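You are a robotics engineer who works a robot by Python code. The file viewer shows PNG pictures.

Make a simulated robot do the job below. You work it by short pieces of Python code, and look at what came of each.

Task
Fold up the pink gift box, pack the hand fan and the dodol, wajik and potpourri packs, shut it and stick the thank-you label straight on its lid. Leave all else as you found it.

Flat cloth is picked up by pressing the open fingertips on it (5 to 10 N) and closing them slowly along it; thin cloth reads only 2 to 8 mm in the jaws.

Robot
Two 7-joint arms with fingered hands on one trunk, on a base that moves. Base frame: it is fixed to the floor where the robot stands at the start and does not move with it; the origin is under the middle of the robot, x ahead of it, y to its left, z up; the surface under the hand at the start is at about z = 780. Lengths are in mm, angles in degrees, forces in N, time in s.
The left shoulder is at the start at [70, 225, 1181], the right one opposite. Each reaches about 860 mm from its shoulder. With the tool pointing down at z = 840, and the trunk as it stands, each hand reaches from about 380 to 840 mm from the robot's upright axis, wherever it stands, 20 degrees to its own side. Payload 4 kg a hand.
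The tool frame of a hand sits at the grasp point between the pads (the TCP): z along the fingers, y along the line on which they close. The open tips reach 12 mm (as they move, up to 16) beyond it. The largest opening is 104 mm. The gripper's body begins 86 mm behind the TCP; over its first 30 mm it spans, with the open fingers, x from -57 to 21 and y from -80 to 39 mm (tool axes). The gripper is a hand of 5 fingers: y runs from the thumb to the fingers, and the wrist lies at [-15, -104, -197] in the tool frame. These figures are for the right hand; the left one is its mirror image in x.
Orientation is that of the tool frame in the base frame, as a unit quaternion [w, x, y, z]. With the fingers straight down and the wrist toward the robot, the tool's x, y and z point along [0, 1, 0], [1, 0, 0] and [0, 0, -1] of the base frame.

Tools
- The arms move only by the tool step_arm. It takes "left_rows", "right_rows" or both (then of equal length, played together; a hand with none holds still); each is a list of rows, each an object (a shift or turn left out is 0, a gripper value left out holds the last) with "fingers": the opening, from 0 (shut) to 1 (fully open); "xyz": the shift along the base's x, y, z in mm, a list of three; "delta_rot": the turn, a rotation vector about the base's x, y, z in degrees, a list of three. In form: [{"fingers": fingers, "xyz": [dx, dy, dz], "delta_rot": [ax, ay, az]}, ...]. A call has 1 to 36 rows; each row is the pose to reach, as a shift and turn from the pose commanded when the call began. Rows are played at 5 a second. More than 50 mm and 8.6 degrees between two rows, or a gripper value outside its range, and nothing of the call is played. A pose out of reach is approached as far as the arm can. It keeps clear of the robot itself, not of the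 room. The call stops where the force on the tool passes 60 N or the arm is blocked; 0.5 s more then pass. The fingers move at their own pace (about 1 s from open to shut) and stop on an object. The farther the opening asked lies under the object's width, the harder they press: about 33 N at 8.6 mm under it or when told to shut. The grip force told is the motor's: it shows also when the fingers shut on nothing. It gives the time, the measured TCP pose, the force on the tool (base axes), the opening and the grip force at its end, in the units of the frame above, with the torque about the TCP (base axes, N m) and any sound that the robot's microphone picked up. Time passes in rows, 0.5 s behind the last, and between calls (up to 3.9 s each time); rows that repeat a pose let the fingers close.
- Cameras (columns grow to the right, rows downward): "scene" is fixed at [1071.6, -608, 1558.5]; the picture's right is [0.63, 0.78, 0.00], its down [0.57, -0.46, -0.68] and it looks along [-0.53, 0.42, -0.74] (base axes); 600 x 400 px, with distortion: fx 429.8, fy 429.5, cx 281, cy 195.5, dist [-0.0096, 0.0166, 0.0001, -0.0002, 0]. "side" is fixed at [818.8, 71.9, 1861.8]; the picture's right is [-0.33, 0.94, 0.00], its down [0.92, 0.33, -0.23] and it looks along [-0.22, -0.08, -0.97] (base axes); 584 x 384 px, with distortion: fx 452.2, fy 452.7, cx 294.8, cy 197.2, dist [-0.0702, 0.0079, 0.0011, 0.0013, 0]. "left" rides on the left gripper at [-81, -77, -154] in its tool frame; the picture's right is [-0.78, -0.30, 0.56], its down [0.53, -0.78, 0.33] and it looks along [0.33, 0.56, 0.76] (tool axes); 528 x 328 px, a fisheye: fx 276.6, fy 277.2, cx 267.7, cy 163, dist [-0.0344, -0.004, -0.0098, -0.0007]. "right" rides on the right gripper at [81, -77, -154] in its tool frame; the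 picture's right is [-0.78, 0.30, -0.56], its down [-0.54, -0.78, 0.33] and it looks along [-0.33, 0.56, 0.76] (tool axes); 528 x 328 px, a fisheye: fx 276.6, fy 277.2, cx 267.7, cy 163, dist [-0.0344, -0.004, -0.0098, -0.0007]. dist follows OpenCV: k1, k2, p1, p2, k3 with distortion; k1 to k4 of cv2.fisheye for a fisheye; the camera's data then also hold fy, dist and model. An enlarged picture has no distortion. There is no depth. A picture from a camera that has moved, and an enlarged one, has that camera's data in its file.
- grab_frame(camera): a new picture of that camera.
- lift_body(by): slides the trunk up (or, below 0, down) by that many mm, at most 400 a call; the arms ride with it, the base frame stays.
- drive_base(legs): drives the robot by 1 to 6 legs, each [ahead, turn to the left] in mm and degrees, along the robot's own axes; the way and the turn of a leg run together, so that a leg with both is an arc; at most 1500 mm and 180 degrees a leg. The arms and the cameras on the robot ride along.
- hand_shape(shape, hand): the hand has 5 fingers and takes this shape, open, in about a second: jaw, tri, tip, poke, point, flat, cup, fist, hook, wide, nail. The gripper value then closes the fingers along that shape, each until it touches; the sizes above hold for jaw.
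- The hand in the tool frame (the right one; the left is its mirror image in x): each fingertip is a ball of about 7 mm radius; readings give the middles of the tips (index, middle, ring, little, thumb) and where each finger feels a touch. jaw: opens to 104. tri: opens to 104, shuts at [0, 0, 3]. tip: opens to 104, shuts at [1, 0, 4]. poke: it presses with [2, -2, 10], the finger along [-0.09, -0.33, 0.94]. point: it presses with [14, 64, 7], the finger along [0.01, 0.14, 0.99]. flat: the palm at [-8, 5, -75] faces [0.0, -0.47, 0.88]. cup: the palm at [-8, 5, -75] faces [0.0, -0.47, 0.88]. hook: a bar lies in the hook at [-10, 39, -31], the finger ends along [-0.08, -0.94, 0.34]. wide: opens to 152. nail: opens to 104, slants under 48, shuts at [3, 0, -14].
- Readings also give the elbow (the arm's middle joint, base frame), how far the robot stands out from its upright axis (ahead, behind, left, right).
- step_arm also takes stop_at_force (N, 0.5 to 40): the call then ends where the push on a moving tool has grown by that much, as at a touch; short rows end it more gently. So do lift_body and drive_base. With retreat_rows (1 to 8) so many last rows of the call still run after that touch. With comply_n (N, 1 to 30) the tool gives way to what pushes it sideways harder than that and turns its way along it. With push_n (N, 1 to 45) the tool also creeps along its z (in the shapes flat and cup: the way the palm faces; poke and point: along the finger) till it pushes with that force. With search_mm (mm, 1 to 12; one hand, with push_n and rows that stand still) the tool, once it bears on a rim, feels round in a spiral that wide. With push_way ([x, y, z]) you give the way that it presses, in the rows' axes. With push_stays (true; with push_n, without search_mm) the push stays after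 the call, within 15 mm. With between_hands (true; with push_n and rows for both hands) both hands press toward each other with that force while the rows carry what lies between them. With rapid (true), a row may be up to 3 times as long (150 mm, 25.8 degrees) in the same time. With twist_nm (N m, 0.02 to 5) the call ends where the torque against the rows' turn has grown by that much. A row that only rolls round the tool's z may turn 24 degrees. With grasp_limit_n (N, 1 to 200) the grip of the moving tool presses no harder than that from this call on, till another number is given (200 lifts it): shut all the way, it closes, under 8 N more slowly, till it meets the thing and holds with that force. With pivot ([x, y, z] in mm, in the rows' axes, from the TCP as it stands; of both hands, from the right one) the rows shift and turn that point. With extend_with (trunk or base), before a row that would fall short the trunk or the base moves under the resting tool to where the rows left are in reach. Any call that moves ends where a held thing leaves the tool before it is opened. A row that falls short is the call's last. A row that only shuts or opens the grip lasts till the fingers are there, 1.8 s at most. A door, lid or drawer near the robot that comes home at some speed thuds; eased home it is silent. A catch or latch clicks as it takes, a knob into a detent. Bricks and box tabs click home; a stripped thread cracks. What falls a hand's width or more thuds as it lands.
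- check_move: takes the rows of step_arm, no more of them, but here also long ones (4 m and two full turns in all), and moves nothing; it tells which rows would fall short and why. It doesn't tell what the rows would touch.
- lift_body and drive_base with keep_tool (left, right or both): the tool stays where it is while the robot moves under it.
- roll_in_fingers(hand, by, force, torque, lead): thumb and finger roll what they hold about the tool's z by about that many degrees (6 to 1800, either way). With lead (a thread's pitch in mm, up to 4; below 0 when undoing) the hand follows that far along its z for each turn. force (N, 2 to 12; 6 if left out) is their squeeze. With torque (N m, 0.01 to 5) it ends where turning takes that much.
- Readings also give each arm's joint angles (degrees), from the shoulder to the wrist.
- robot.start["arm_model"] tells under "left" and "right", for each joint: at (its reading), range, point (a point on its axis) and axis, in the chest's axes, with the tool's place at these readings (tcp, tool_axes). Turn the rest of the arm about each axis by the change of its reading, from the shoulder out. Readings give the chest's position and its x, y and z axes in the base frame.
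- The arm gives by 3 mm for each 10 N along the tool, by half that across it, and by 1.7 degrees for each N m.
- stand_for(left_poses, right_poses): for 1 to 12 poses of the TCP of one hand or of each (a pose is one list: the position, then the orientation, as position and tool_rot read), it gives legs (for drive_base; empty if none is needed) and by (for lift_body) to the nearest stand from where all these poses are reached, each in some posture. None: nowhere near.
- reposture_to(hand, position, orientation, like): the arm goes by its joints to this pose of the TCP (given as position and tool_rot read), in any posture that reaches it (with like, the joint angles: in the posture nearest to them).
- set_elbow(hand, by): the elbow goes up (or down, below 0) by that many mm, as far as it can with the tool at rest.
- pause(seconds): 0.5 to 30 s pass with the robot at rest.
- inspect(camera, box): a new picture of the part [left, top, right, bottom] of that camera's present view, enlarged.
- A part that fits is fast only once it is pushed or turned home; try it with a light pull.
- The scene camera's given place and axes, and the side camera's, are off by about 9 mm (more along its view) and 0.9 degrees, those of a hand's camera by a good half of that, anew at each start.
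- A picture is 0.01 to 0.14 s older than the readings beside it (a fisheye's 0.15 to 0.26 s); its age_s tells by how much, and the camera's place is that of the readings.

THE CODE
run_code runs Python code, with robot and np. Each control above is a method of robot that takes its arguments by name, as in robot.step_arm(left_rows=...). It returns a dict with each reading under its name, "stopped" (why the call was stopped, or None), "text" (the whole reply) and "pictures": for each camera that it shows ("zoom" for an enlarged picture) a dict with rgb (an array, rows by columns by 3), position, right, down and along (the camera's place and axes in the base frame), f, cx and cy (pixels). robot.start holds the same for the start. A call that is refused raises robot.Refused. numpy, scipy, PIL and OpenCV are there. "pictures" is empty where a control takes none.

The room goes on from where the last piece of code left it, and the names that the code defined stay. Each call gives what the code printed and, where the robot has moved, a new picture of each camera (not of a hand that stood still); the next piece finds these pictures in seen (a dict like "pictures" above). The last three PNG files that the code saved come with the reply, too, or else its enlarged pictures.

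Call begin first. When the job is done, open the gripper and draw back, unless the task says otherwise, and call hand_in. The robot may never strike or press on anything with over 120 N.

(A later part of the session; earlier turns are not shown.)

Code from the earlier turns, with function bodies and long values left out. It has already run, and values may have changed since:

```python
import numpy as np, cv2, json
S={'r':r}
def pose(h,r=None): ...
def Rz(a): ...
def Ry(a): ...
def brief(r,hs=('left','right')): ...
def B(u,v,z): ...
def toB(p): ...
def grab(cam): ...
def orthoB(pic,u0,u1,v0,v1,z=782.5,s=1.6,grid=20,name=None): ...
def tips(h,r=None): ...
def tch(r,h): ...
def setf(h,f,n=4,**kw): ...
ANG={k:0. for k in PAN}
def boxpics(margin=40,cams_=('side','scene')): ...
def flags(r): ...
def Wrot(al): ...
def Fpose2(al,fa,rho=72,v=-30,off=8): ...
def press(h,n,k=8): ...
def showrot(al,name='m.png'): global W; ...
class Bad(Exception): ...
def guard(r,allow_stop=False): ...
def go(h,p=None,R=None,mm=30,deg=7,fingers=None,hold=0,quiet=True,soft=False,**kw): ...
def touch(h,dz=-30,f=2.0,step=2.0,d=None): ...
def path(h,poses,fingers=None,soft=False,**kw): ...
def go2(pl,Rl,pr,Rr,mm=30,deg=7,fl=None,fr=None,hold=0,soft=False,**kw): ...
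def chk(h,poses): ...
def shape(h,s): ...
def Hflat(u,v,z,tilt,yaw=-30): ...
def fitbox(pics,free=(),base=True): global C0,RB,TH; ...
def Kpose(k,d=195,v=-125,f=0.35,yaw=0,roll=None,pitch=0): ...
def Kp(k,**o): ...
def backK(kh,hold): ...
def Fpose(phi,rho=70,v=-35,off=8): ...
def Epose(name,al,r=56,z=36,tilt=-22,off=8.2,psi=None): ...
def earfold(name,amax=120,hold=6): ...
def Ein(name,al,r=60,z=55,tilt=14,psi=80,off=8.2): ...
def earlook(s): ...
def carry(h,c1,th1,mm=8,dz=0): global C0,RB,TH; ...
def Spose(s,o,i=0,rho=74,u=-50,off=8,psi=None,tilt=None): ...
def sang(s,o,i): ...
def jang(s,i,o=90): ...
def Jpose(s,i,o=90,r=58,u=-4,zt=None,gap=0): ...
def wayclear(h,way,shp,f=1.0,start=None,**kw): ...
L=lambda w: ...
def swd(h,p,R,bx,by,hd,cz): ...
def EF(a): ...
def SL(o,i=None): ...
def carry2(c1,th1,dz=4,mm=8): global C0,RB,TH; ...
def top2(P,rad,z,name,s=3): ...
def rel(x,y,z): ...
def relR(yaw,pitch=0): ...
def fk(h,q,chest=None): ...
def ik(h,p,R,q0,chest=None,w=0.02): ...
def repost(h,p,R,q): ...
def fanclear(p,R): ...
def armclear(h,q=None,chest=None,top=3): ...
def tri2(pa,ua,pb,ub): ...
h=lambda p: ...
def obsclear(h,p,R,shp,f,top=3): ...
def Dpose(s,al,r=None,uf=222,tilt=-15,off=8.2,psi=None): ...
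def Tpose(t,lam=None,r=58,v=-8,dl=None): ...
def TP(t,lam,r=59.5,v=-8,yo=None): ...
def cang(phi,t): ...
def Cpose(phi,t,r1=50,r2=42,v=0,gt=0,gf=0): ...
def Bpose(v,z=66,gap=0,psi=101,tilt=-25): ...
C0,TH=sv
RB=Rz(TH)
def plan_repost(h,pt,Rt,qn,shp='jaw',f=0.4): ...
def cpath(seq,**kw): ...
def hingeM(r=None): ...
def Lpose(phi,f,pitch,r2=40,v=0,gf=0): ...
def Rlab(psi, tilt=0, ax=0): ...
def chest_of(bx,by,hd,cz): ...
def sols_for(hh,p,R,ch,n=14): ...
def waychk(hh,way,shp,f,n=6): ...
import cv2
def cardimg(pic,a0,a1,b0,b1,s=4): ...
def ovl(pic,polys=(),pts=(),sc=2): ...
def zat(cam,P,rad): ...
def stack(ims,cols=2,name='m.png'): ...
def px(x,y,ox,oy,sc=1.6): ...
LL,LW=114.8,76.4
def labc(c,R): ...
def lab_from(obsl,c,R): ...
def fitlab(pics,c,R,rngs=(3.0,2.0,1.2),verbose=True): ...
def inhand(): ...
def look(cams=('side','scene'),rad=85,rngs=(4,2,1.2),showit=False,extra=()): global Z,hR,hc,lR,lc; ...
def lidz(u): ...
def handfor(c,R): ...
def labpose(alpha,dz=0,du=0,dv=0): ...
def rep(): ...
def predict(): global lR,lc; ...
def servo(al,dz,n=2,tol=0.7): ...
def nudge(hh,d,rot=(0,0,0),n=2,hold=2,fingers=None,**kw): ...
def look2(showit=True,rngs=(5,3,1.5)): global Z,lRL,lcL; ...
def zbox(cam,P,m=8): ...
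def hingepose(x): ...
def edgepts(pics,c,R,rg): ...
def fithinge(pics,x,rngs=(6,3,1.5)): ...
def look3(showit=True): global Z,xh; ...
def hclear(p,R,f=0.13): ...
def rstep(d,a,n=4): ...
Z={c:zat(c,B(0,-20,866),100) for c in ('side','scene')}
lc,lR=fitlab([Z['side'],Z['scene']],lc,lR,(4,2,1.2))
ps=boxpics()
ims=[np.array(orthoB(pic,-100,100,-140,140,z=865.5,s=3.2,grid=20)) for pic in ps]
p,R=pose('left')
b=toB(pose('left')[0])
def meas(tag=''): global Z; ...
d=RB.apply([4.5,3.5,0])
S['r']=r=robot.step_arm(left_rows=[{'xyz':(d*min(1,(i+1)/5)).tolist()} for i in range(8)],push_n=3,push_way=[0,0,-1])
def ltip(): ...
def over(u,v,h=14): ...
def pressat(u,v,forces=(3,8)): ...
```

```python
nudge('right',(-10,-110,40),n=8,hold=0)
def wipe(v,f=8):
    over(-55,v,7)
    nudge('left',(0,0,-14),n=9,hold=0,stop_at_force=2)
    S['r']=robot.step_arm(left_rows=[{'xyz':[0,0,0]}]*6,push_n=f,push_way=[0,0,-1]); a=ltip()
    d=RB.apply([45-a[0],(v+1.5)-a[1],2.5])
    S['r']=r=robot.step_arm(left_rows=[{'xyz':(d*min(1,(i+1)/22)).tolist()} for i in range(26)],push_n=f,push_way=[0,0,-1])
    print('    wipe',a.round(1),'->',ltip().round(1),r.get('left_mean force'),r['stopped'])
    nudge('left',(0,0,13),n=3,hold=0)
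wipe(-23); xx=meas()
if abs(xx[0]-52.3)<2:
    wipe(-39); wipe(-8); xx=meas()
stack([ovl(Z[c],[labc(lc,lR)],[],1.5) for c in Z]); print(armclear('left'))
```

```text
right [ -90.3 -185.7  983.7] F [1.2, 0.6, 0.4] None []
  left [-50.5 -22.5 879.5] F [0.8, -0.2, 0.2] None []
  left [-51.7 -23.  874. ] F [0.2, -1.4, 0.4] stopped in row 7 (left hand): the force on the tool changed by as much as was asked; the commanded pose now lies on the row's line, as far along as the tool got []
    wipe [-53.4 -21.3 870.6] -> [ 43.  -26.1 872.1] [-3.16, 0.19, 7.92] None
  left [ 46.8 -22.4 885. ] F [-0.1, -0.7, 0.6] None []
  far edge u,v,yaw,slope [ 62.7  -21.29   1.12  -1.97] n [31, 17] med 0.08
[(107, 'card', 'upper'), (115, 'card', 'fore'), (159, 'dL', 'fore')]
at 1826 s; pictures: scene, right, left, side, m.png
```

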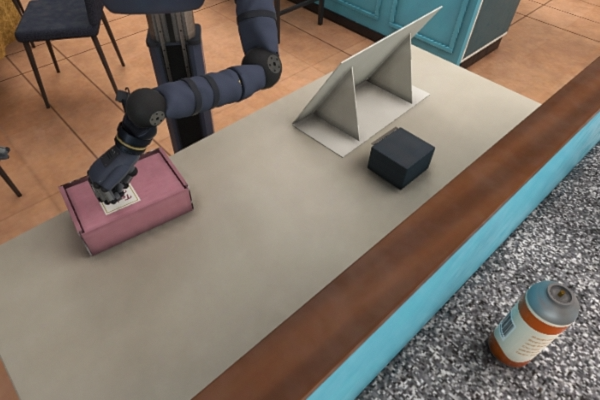

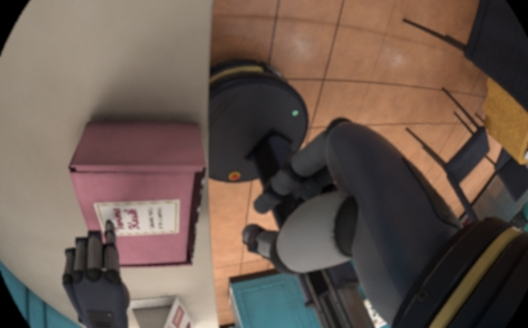

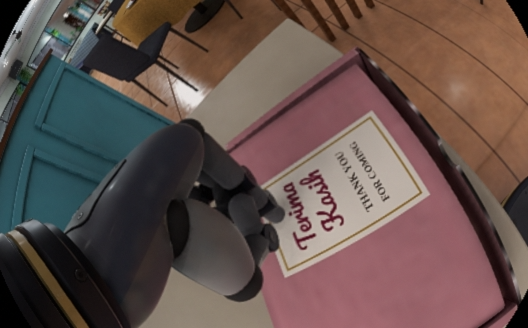

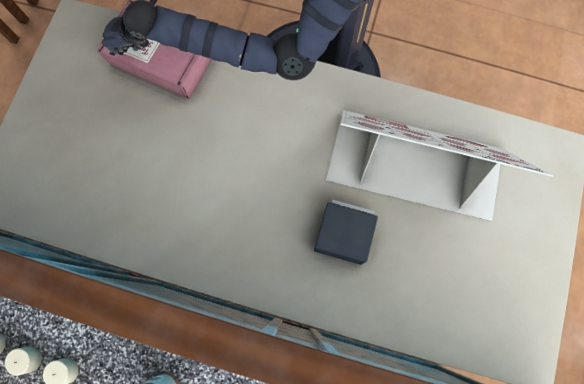

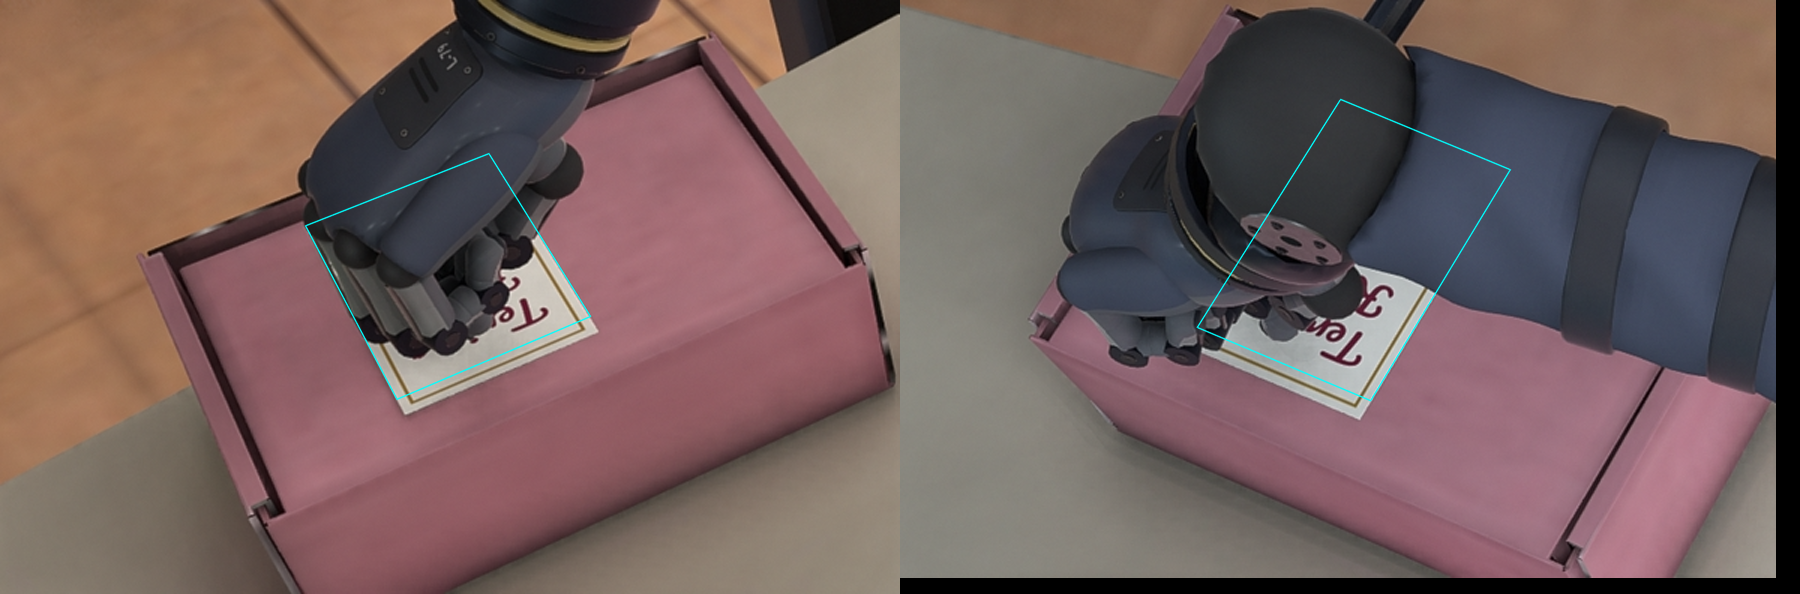

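```python
nudge('left',(0,0,30),n=3,hold=0)
nudge('left',(40,100,0),n=8,hold=2); print(armclear('left'))
ps=boxpics()
Zl=zat('left',B(40,-20,850),120); Zr=zat('right',B(0,-60,850),120)
stack([cv2.resize(p_['rgb'],None,fx=1.6,fy=1.6,interpolation=cv2.INTER_CUBIC) for p_ in ps+[Zl,Zr]])
ANG0=dict(ANG); Cs,Ts=C0.copy(),TH
fitbox(ps,free=('K','lid'),base=False); print(ANG['K'],ANG['lid'])
```

```text
left [ 47.2 -23.4 914.5] F [0.0, 0.2, -0.3] None []
  left [ 87.5  77.3 914.2] F [0.1, 0.58, 0.03] None []
[(30, 'card', 'upper'), (38, 'card', 'fore'), (99, 'sup0', 'upper')]
C0 [ 330.12 -462.6 ] TH -5.8 {'K': 85.3, 'lid': 108.2}
85.28000000000002 108.16
at 1829 s; pictures: scene, left, side, m.png
```

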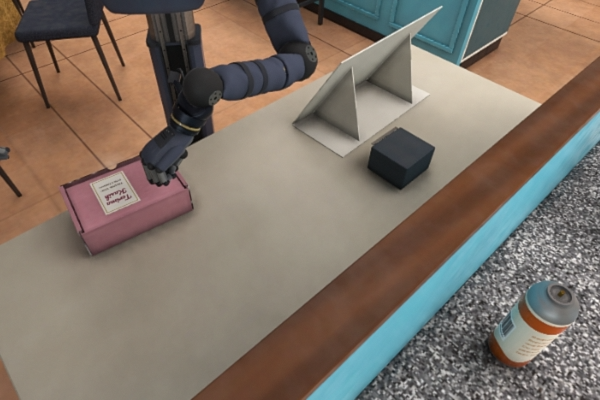

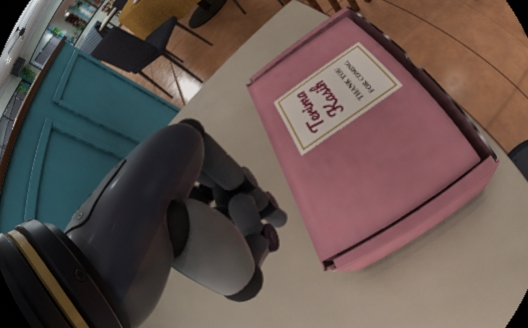

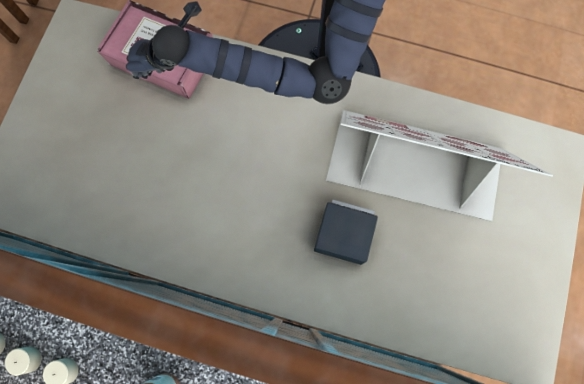

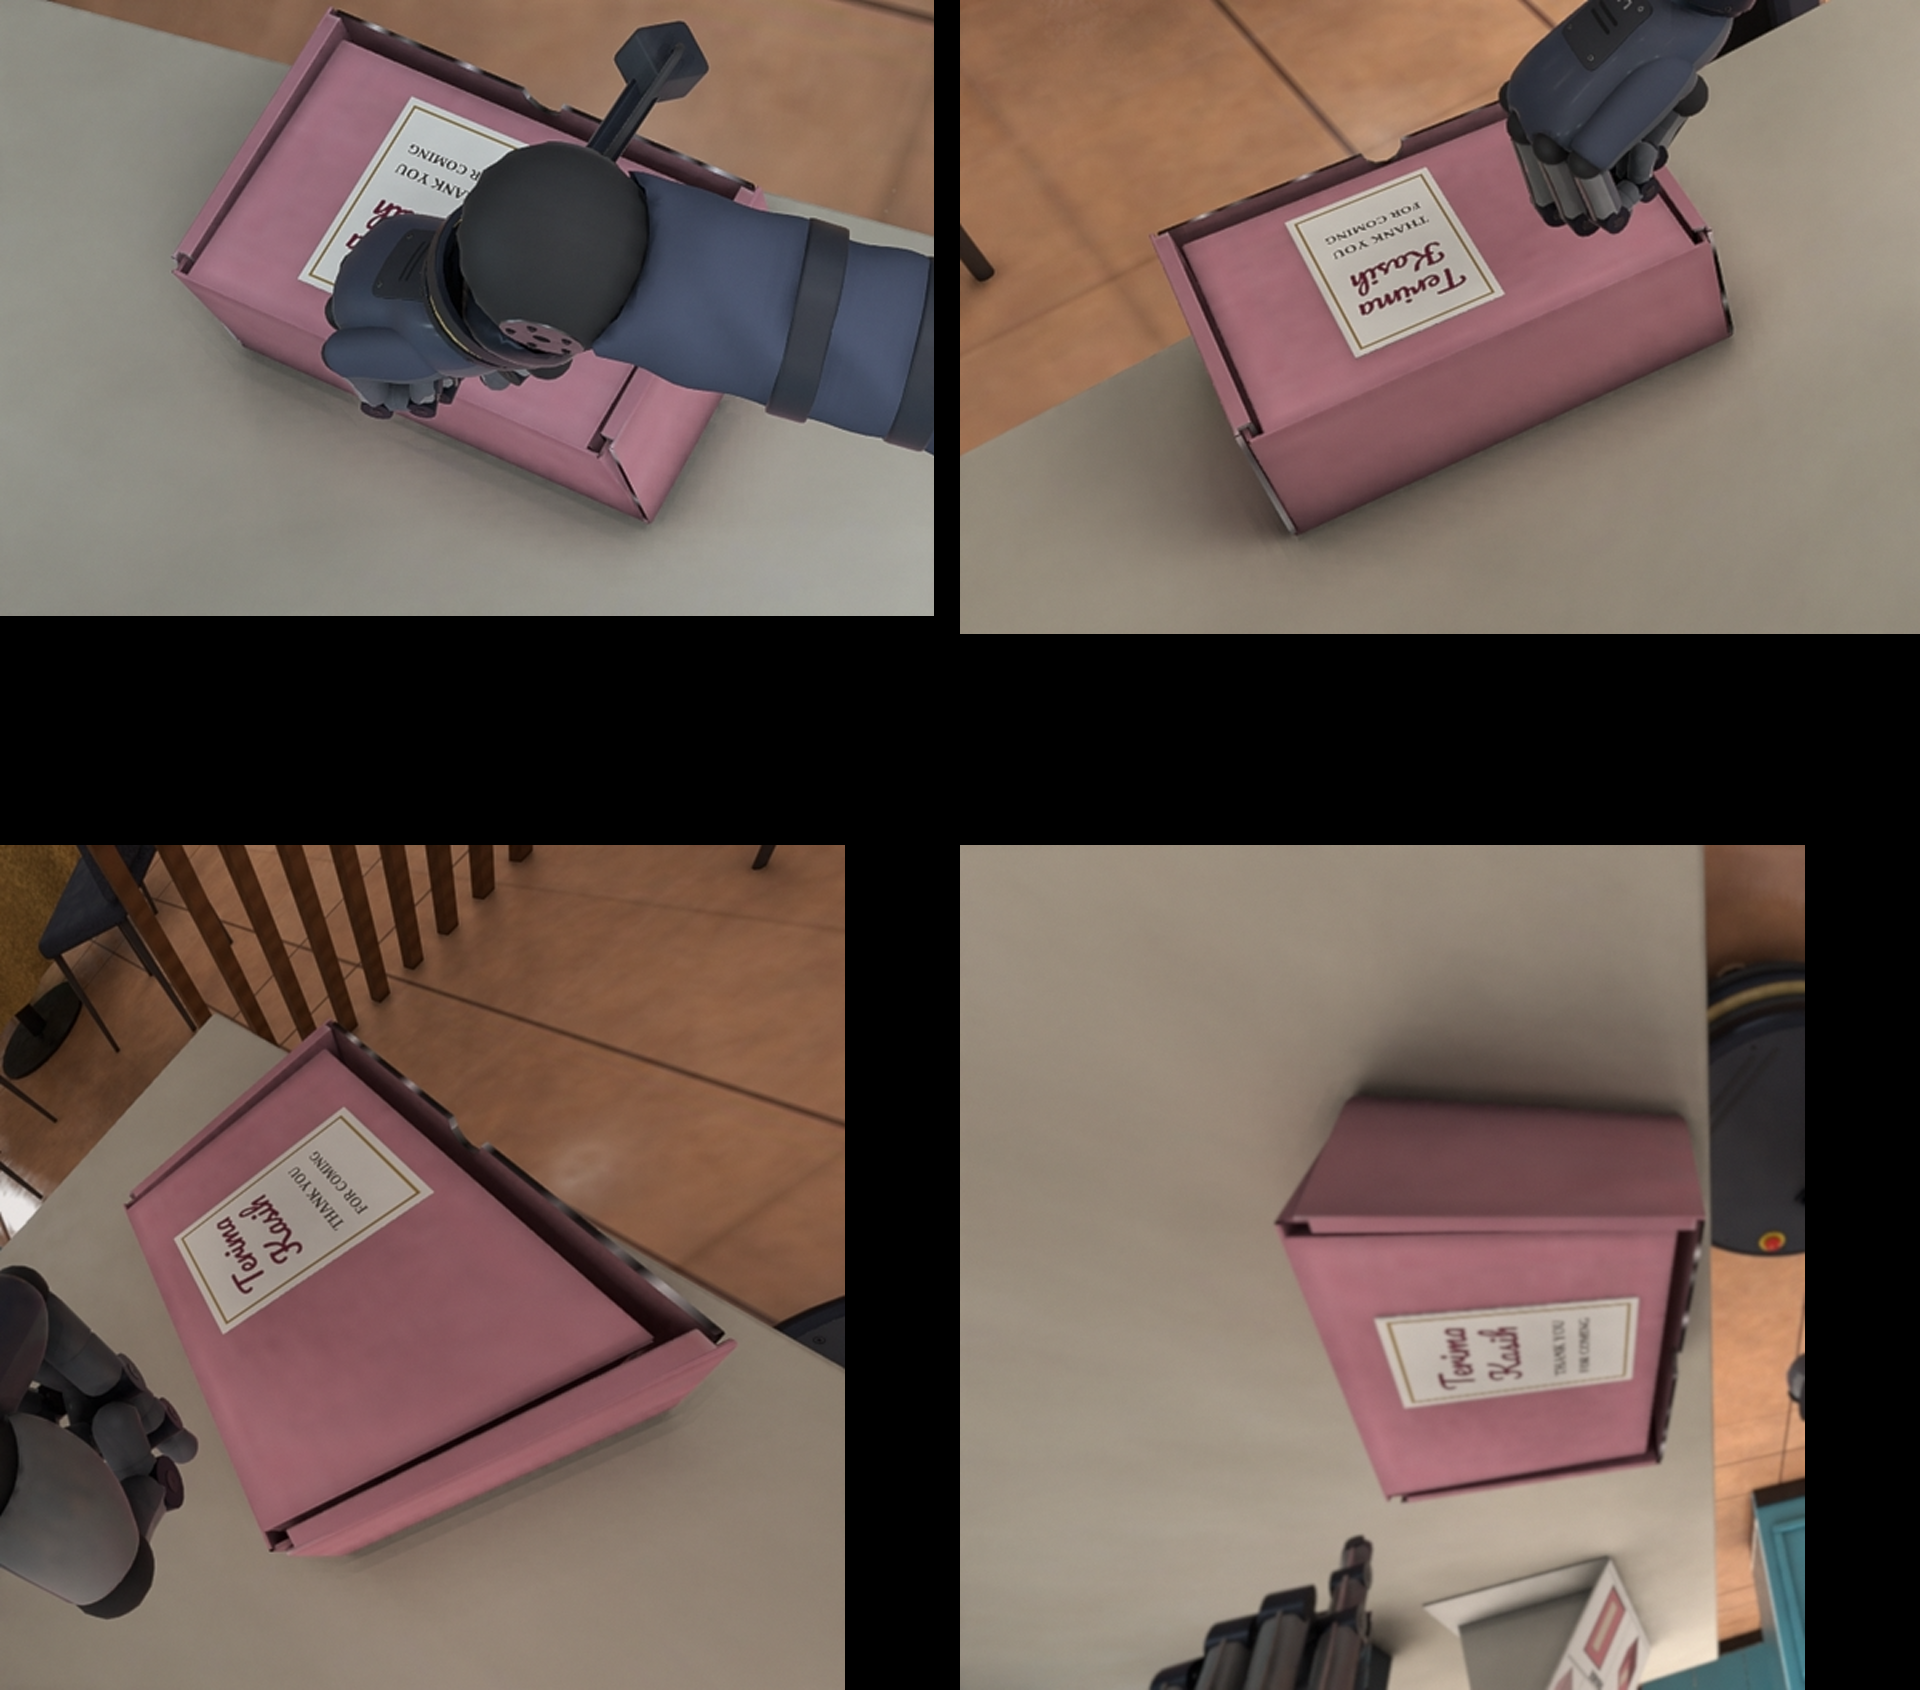

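```python
ANG.update(ANG0)
nudge('left',(-20,-70,0),n=6,hold=0)
over(52,-6,7)
nudge('left',(0,0,-14),n=9,hold=0,stop_at_force=2)
S['r']=robot.step_arm(left_rows=[{'xyz':[0,0,0]}]*6,push_n=8,push_way=[0,0,-1]); print(ltip().round(1),S['r']['left_mean force'])
def meas2(u0):
    global Z
    Z={'scene':zat('scene',B(0,-20,850),125),'side':zat('side',B(0,-20,850),125)}
    best=None
    for u in np.arange(u0-12,u0+3,3.):
        ids,Lc,U,N,M=edgepts([Z['scene'],Z['side']],*hingepose([u,-21.9,1.0,-1.9]),1.5)
        n=int((Lc[:,0]>LL/2-0.01).sum()) if len(ids) else 0
        if best is None or n>best[0]: best=(n,u)
    return fithinge([Z['scene'],Z['side']],np.array([best[1],-21.9,1.0,-1.9]),(3,1.5))
def stroke(du,f,n=8):
    d=RB.apply([du,0,du*0.025])
    S['r']=r=robot.step_arm(left_rows=[{'xyz':(d*min(1,(i+1)/n)).tolist()} for i in range(n+3)],push_n=f,push_way=[0,0,-1])
    print('  tip',ltip().round(1),r.get('left_mean force'),r['stopped'])
for k in range(2):
    stroke(-10,8); xx=meas2(62)
base=[B(u,v,781) for u,v in [(-78,-123),(-78,123),(78,123),(78,-123)]]
stack([ovl(Z[c],[labc(lc,lR),base],[],1.5) for c in Z])
```

```text
left [ 68.3   8.  913.9] F [-0.4, -0.4, 0.7] None []
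  left [ 51.5  -4.6 883.7] F [-1.2, 0.4, 0.0] None []
  left [ 52.3  -5.7 876. ] F [-0.8, -0.3, 1.1] stopped in row 7 (left hand): the force on the tool changed by as much as was asked; the commanded pose now lies on the row's line, as far along as the tool got []
[ 51.3  -6.9 872.3] [0.79, -1.02, 6.28]
  tip [ 43.1  -4.1 874.4] [2.43, -0.45, 7.92] None
  far edge u,v,yaw,slope [ 54.82 -21.89   0.94  -1.54] n [79, 24] med 0.13
  tip [ 32.3  -7.3 872.2] [2.68, 1.49, 8.52] None
  far edge u,v,yaw,slope [ 53.02 -21.89   0.95  -1.63] n [82, 31] med 0.11
at 1840 s; pictures: scene, left, side, m.png
```

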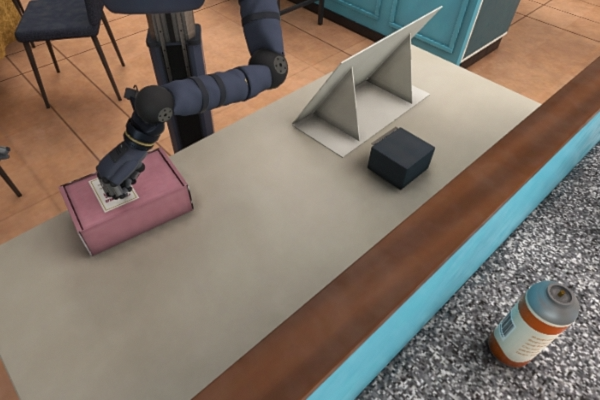

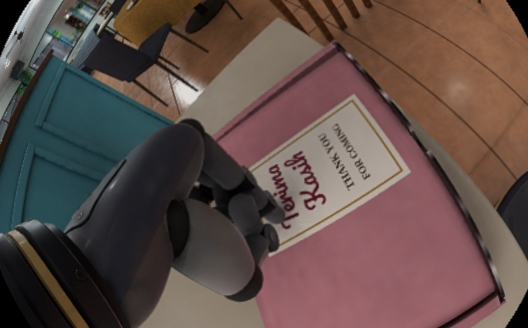

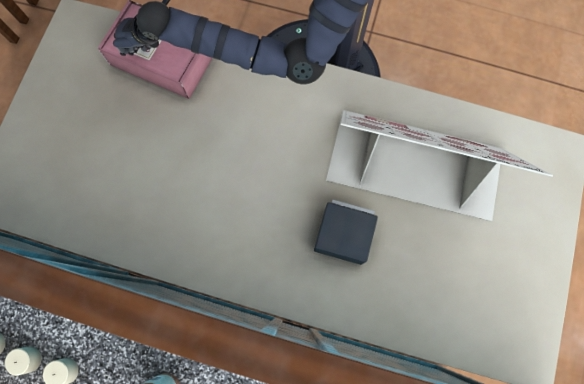

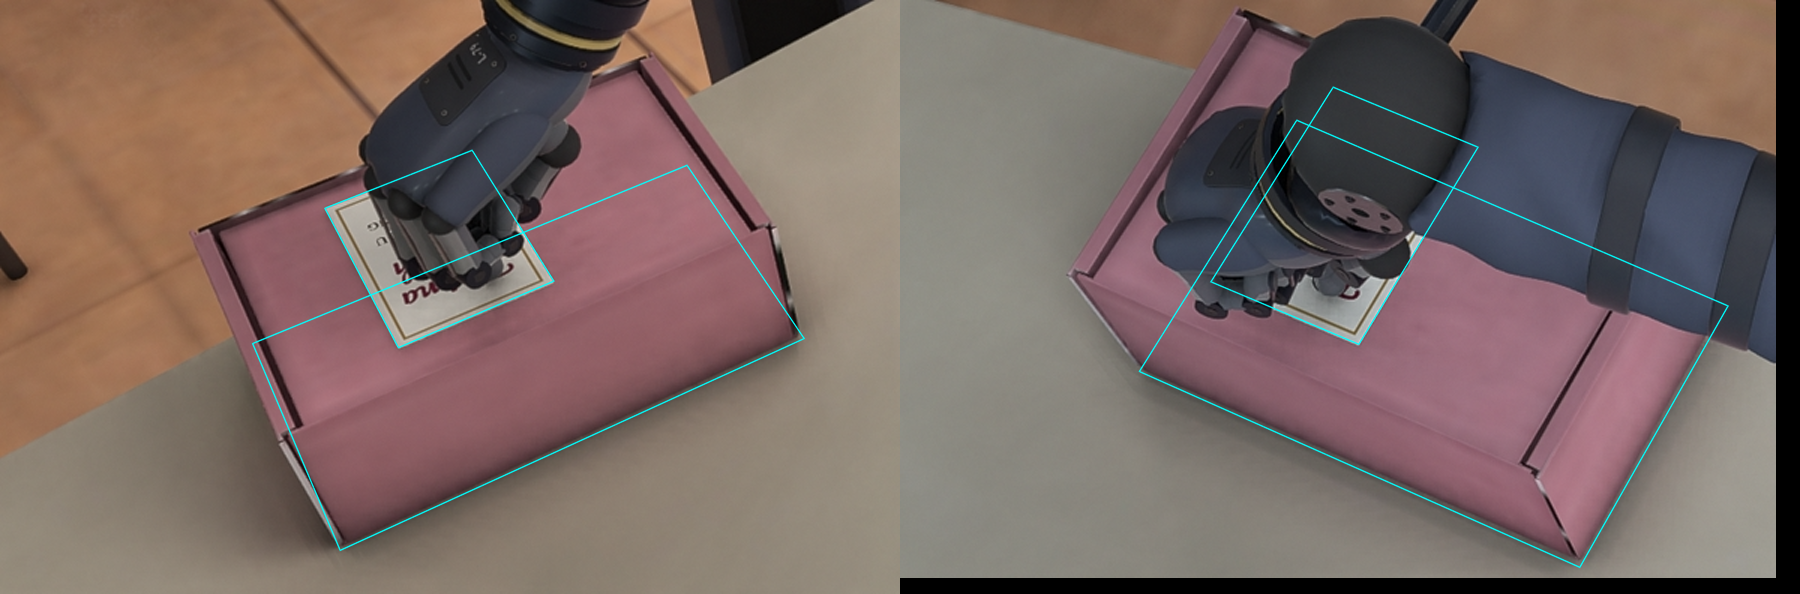

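```python
stroke(-30,9,n=10); xx=meas2(55)
stroke(-52,8,n=14); xx=meas2(55)
nudge('left',(0,0,13),n=3,hold=0); nudge('left',(0,0,25),n=2,hold=0)
nudge('left',(-10,60,0),n=5,hold=3); print(armclear('left'))
xx=meas2(55)
ps=boxpics()
ims=[np.array(orthoB(pic,-100,100,-140,140,z=865.5,s=3.2,grid=20)) for pic in ps]
stack(ims+[cv2.resize(p_['rgb'],None,fx=1.5,fy=1.5,interpolation=cv2.INTER_CUBIC) for p_ in ps])
```

```text
tip [  4.9  -7.2 871. ] [3.3, 0.03, 9.31] None
  far edge u,v,yaw,slope [ 52.26 -21.94   0.9   -1.82] n [89, 56] med 0.13
  tip [-50.7  -6.8 868.8] [2.5, 0.34, 8.07] None
  far edge u,v,yaw,slope [ 52.08 -21.99   0.94  -1.98] n [106, 84] med 0.14
  left [-47.3  -4.  882.7] F [0.0, 0.5, 0.4] None []
  left [-47.9  -3.7 906.1] F [-0.2, -0.3, -0.2] None []
  left [-58.3  54.2 906.5] F [0.16, 0.48, 0.09] None []
[(55, 'card', 'upper'), (63, 'card', 'fore'), (117, 'sup0', 'upper')]
  far edge u,v,yaw,slope [ 52.22 -22.01   0.94  -1.83] n [120, 99] med 0.12
at 1850 s; pictures: scene, left, side, m.png
```

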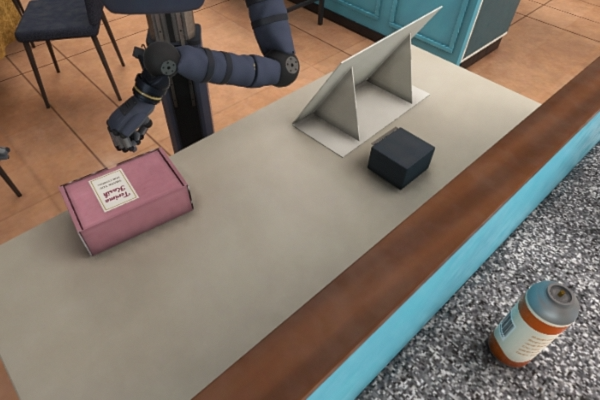

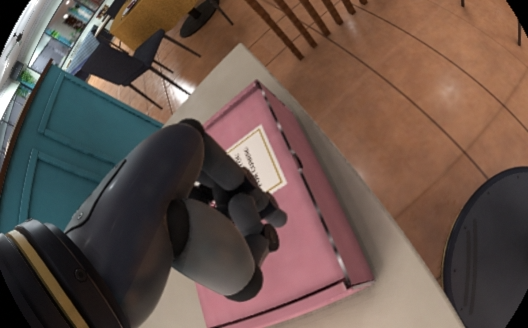

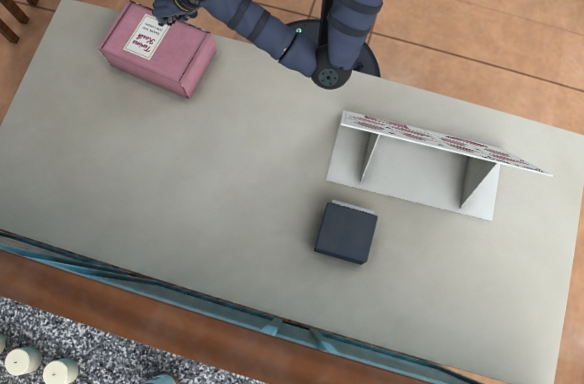

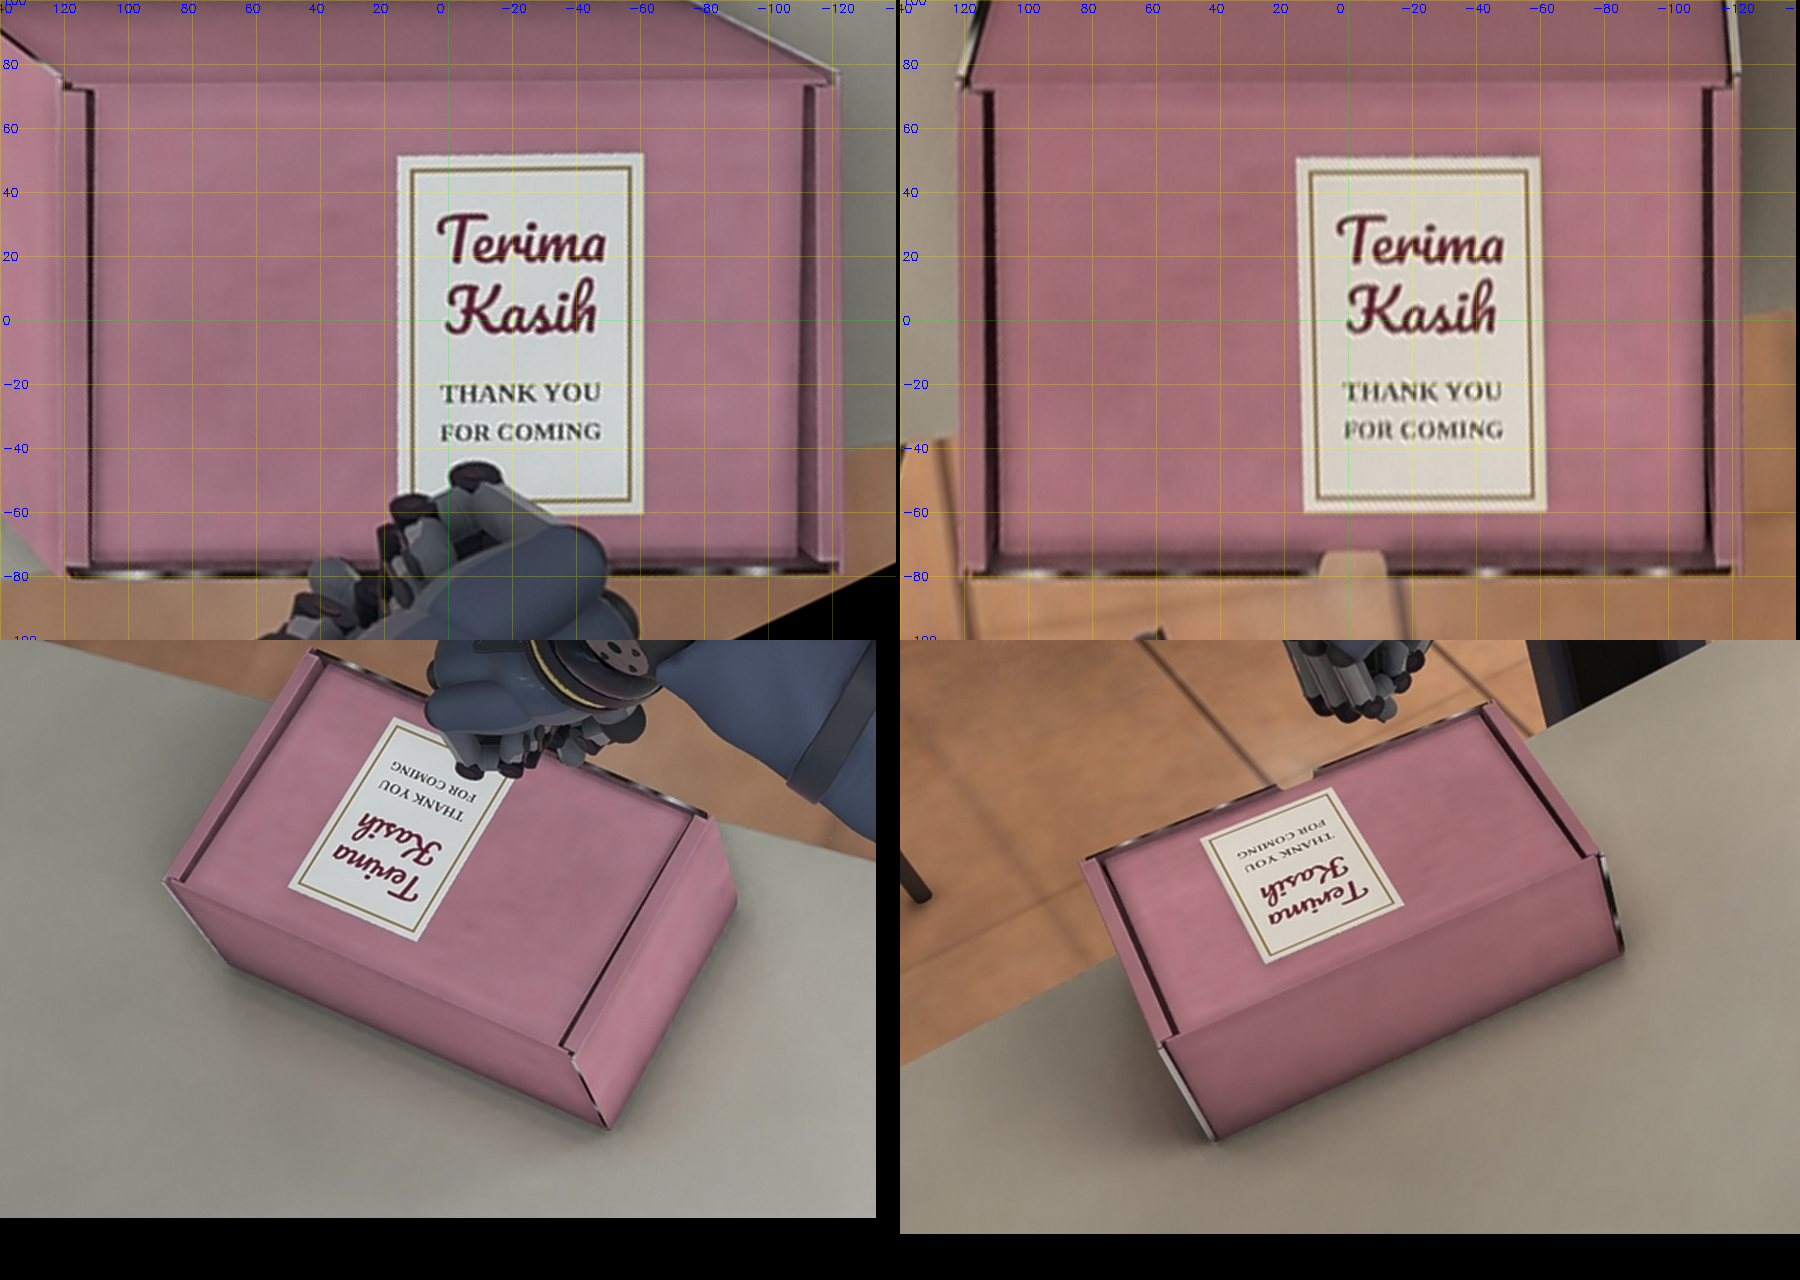

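```python
def wipeF(v,f=8):
    over(46,v,8)
    nudge('left',(0,0,-15),n=9,hold=0,stop_at_force=2)
    S['r']=robot.step_arm(left_rows=[{'xyz':[0,0,0]}]*7,push_n=f,push_way=[0,0,-1]); a=ltip()
    d=RB.apply([-57-a[0],(v-1.5)-a[1],-2.5])
    S['r']=r=robot.step_arm(left_rows=[{'xyz':(d*min(1,(i+1)/24)).tolist()} for i in range(29)],push_n=f,push_way=[0,0,-1])
    print('    wipe',a.round(1),'->',ltip().round(1),r.get('left_mean force'),r['stopped'])
    nudge('left',(0,0,16),n=3,hold=0)
for v in (-38,-53,8):
    wipeF(v); xx=meas2(55)
    if abs(xx[0]-52.2)>2: break
print(armclear('left'))
stack([ovl(Z[c],[labc(lc,lR)],[],1.5) for c in Z])
```

```text
left [ 47.7 -35.7 883.7] F [-0.6, 0.0, 0.6] None []
  left [ 48.4 -35.6 877.7] F [0.0, 0.4, 0.3] stopped in row 6 (left hand): the force on the tool changed by as much as was asked; the commanded pose now lies on the row's line, as far along as the tool got []
    wipe [ 45.8 -33.7 873.8] -> [-56.6 -44.9 868.9] [2.37, 0.25, 7.99] None
  left [-56.7 -40.6 884.5] F [-0.2, -0.3, -0.2] None []
  far edge u,v,yaw,slope [ 52.18 -22.06   0.92  -1.86] n [120, 115] med 0.14
  left [ 50.3 -53.1 886.6] F [-0.8, -1.0, 0.1] None []
  left [ 49.2 -51.  878. ] F [0.1, 0.4, 1.0] stopped in row 7 (left hand): the force on the tool changed by as much as was asked; the commanded pose now lies on the row's line, as far along as the tool got []
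    wipe [ 47.3 -51.6 873.4] -> [-57.2 -46.8 870. ] [0.83, -1.43, 5.76] None
  left [-54.2 -54.9 882.6] F [0.0, 0.3, -0.9] None []
  far edge u,v,yaw,slope [ 52.09 -22.05   0.92  -1.87] n [120, 118] med 0.14
  left [ 48.    8.2 886. ] F [0.3, 0.3, 0.0] None []
  left [ 46.7   7.8 876.4] F [-0.4, 0.8, 2.4] stopped in row 7 (left hand): the force on the tool changed by as much as was asked; the commanded pose now lies on the row's line, as far along as the tool got []
    wipe [ 44.3   5.8 872.7] -> [-57.1  13.6 869.9] [3.07, -0.09, 7.97] None
  left [-54.8   8.5 880.7] F [0.1, 0.5, 0.4] None []
  far edge u,v,yaw,slope [ 51.97 -22.05   0.91  -1.88] n [120, 88] med 0.13
[(81, 'card', 'upper'), (89, 'card', 'fore'), (151, 'sup0', 'upper')]
at 1890 s; pictures: scene, left, side, m.png
```

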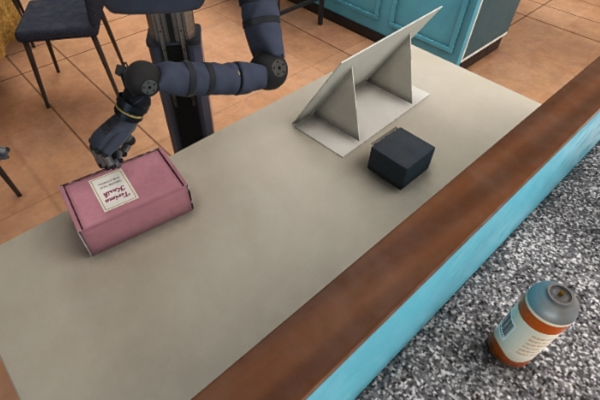

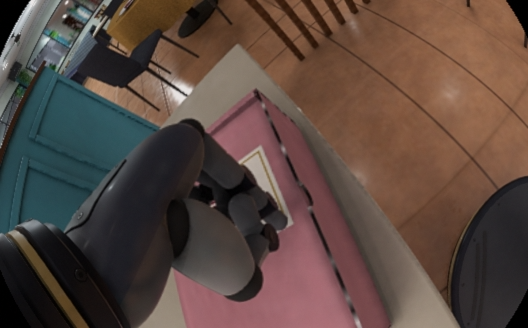

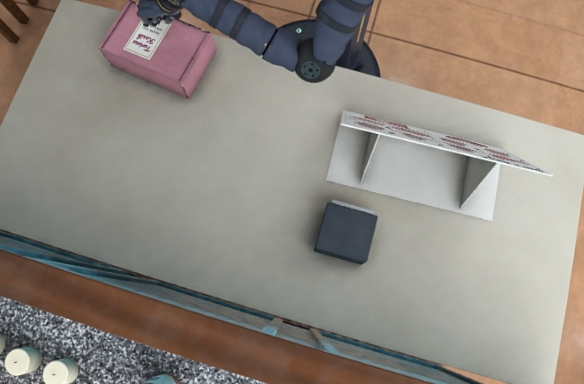

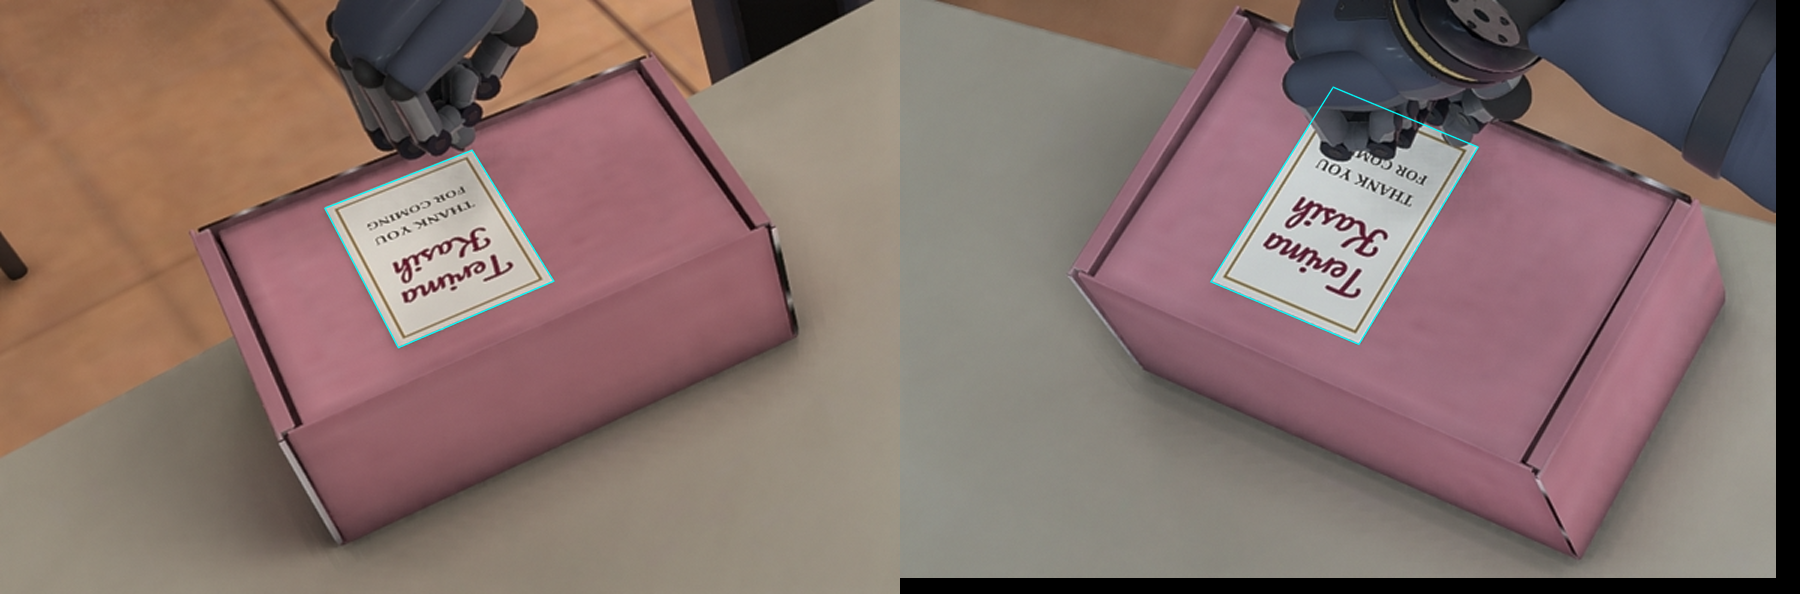

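```python
pressat(-55,-54,(8,)); pressat(-5,-23,(8,12,12))
nudge('left',(0,0,50),n=3,hold=0)
S['r']=robot.lift_body(by=160)
shape('left','jaw'); shape('right','jaw'); setf('left',1.0); setf('right',1.0)
print(armclear('left'),armclear('right')); brief(S['r'])
S['r']=robot.drive_base(legs=[[-260,0]])
print(S['r']['text'])
```

```text
left [-49.7 -54.3 880. ] F [0.6, 0.2, 0.5] None []
  left [-51.4 -56.8 874. ] F [-0.2, 0.8, 1.7] stopped in row 6 (left hand): the force on the tool changed by as much as was asked; the commanded pose now lies on the row's line, as far along as the tool got []
    press 8 tip [-53.9 -49.4 870. ] [0.3, -0.73, 5.51] None []
  left [-51.2 -55.2 879.5] F [-0.1, 0.0, -0.8] None []
  left [ -4.2 -24.2 881.3] F [0.7, -0.9, -0.3] None []
  left [ -2.7 -24.6 874.8] F [-0.1, 0.5, 0.3] stopped in row 6 (left hand): the force on the tool changed by as much as was asked; the commanded pose now lies on the row's line, as far along as the tool got []
    press 8 tip [ -3.6 -26.5 870.9] [0.17, 0.25, 6.89] None []
    press 12 tip [ -5.6 -26.7 872.4] [0.83, 0.42, 11.35] None []
    press 12 tip [ -7.8 -22.4 871.2] [0.76, -2.17, 10.57] None []
  left [ -2.4 -24.4 876. ] F [0.0, 0.6, -0.3] None []
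  left [ -3.1 -24.8 927.1] F [0.6, -0.3, -0.3] None []
[(177, 'card', 'upper'), (185, 'card', 'fore'), (258, 'sup0', 'upper')] [(451, 'F', 'fore'), (454, 'dR', 'fore'), (454, 'lid', 'fore')]
t 1914.0 stopped=None
 left p=[323.9, -488.3, 1086.0] q=[-0.004, 0.998, -0.055, -0.001] F=[-0.8, -0.5, 0.6] M=[-0.01, -0.02, 0.04] w=103.6 gf=0.0
   j=[41.0, 4.8, -53.6, 91.9, 40.1, -74.8, -4.2] el=[350.1, -90.7, 1187.4]
 right p=[220.2, -637.3, 1144.0] q=[-0.523, 0.795, -0.308, -0.026] F=[-0.2, 0.0, -0.5] M=[0.02, 0.02, -0.02] w=103.6 gf=0.1
   j=[58.9, 58.0, -62.1, 80.6, -76.4, 100.2, -66.7] el=[-87.6, -681.3, 1338.7]
  * left_mean force: [-0.05, 0.08, -0.19]
  * right_mean force: [0.04, 0.1, -0.18]
  * right joints allow a turn about the tool's z of: [50.0, -90.0]
t: 1916.0
left_position: [114.6, -351.4, 1084.7]
left_tool_rot: [-0.005, 0.999, -0.051, -0.001]
left_wrist_force: [0.3, 0.2, 0.1]
left_moment: [0.02, 0.02, -0.01]
left_grip_width: 103.7
left_gripper_force: 0.0
left_shape: jaw
left_fingertips: [[-6.4, 58.0, 3.5], [11.2, 59.1, 4.0], [26.6, 58.9, 1.6], [42.4, 54.2, -16.8], [-0.3, -60.0, 2.2]]
left_joint angles: [41.0, 4.8, -53.6, 91.9, 40.1, -74.8, -4.1]
left_elbow: [133.6, 45.9, 1188.4]
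right_position: [12.2, -503.8, 1142.2]
right_tool_rot: [-0.522, 0.795, -0.306, -0.029]
right_wrist_force: [0.9, 0.2, 0.0]
right_moment: [0.03, 0.0, 0.03]
right_grip_width: 103.6
right_gripper_force: 0.1
right_shape: jaw
right_fingertips: [[5.6, 59.6, 4.0], [-11.0, 58.9, 3.8], [-26.9, 59.5, -0.5], [-42.8, 56.2, -19.3], [-0.1, -59.4, 2.4]]
right_joint angles: [58.9, 58.0, -62.1, 80.6, -76.4, 100.2, -66.7]
right_elbow: [-299.5, -548.1, 1335.9]
trunk travel left (down, up): [-923.0, 17.0]
robot x, y, heading: [-241.0, -0.8, -31.8]
stands out: [597.0, 270.0, 308.0, 567.0]
chest position: [-238.7, -1.0, 1426.4]
chest axes: [[0.8498, -0.5272, -0.003], [0.5272, 0.8498, 0.0003], [0.0024, -0.0019, 1.0]]
at 1916 s; pictures: scene, right, left, side
```

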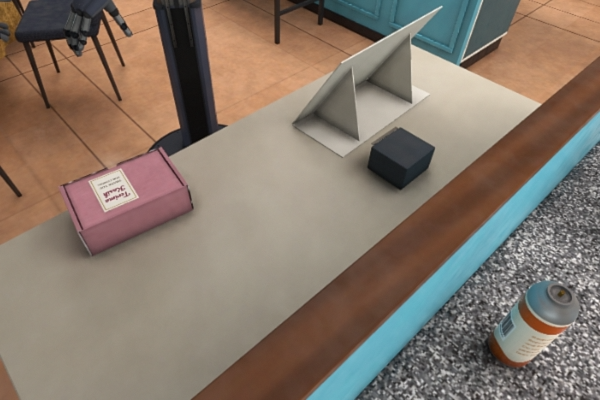

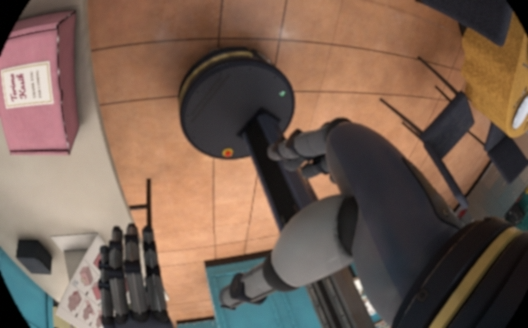

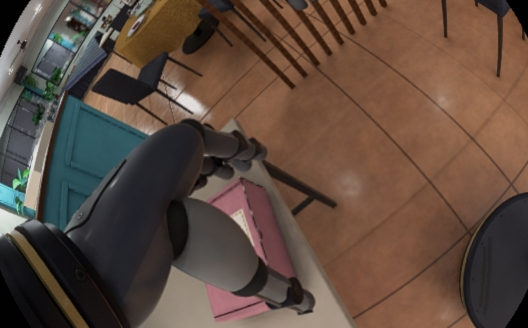

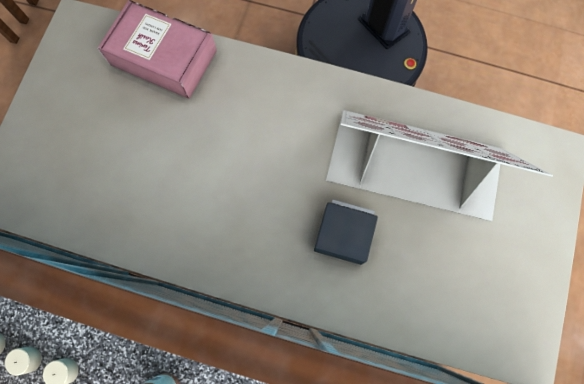

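```python
S['r']=robot.pause(seconds=8)
xx=meas2(55)
Z={c:zat(c,B(0,-20,866),100) for c in ('side','scene')}
lc,lR=fitlab([Z['side'],Z['scene']],lc,lR,(3,2,1.2)); rep()
ps=boxpics()
ims=[np.array(orthoB(pic,-100,100,-140,140,z=865.5,s=3.2,grid=20)) for pic in ps]
Zr=zat('right',B(0,0,830),140)
stack(ims+[cv2.resize(p_['rgb'],None,fx=1.5,fy=1.5,interpolation=cv2.INTER_CUBIC) for p_ in ps+[Zr]],name='m.png')
out=[]
for c in ('scene','side'):
    a=robot.start['pictures'][c]['rgb']; b=grab(c)['rgb']
    out+= [a,b,np.clip(np.abs(a.astype(int)-b.astype(int))*3,0,255).astype(np.uint8)]
stack(out,cols=3,name='d.png')
```

```text
far edge u,v,yaw,slope [ 52.02 -22.06   0.91  -1.88] n [120, 120] med 0.14
label c [ 322.5 -484.9  865. ] yaw,pitch(far down),roll [-4.77 -1.9  -0.71] n [88, 88] med 0.08
  corners B [[-62.0, -62.3, 863.6], [-63.4, 14.1, 862.6], [51.3, 16.3, 866.4], [52.7, -60.1, 867.4]] rel [ 1.07 -1.9  -0.71] inhand [ 96.6 -20.5   4.8] [39.2 -9.2 20.1]
at 1924 s; pictures: scene, side, d.png
```

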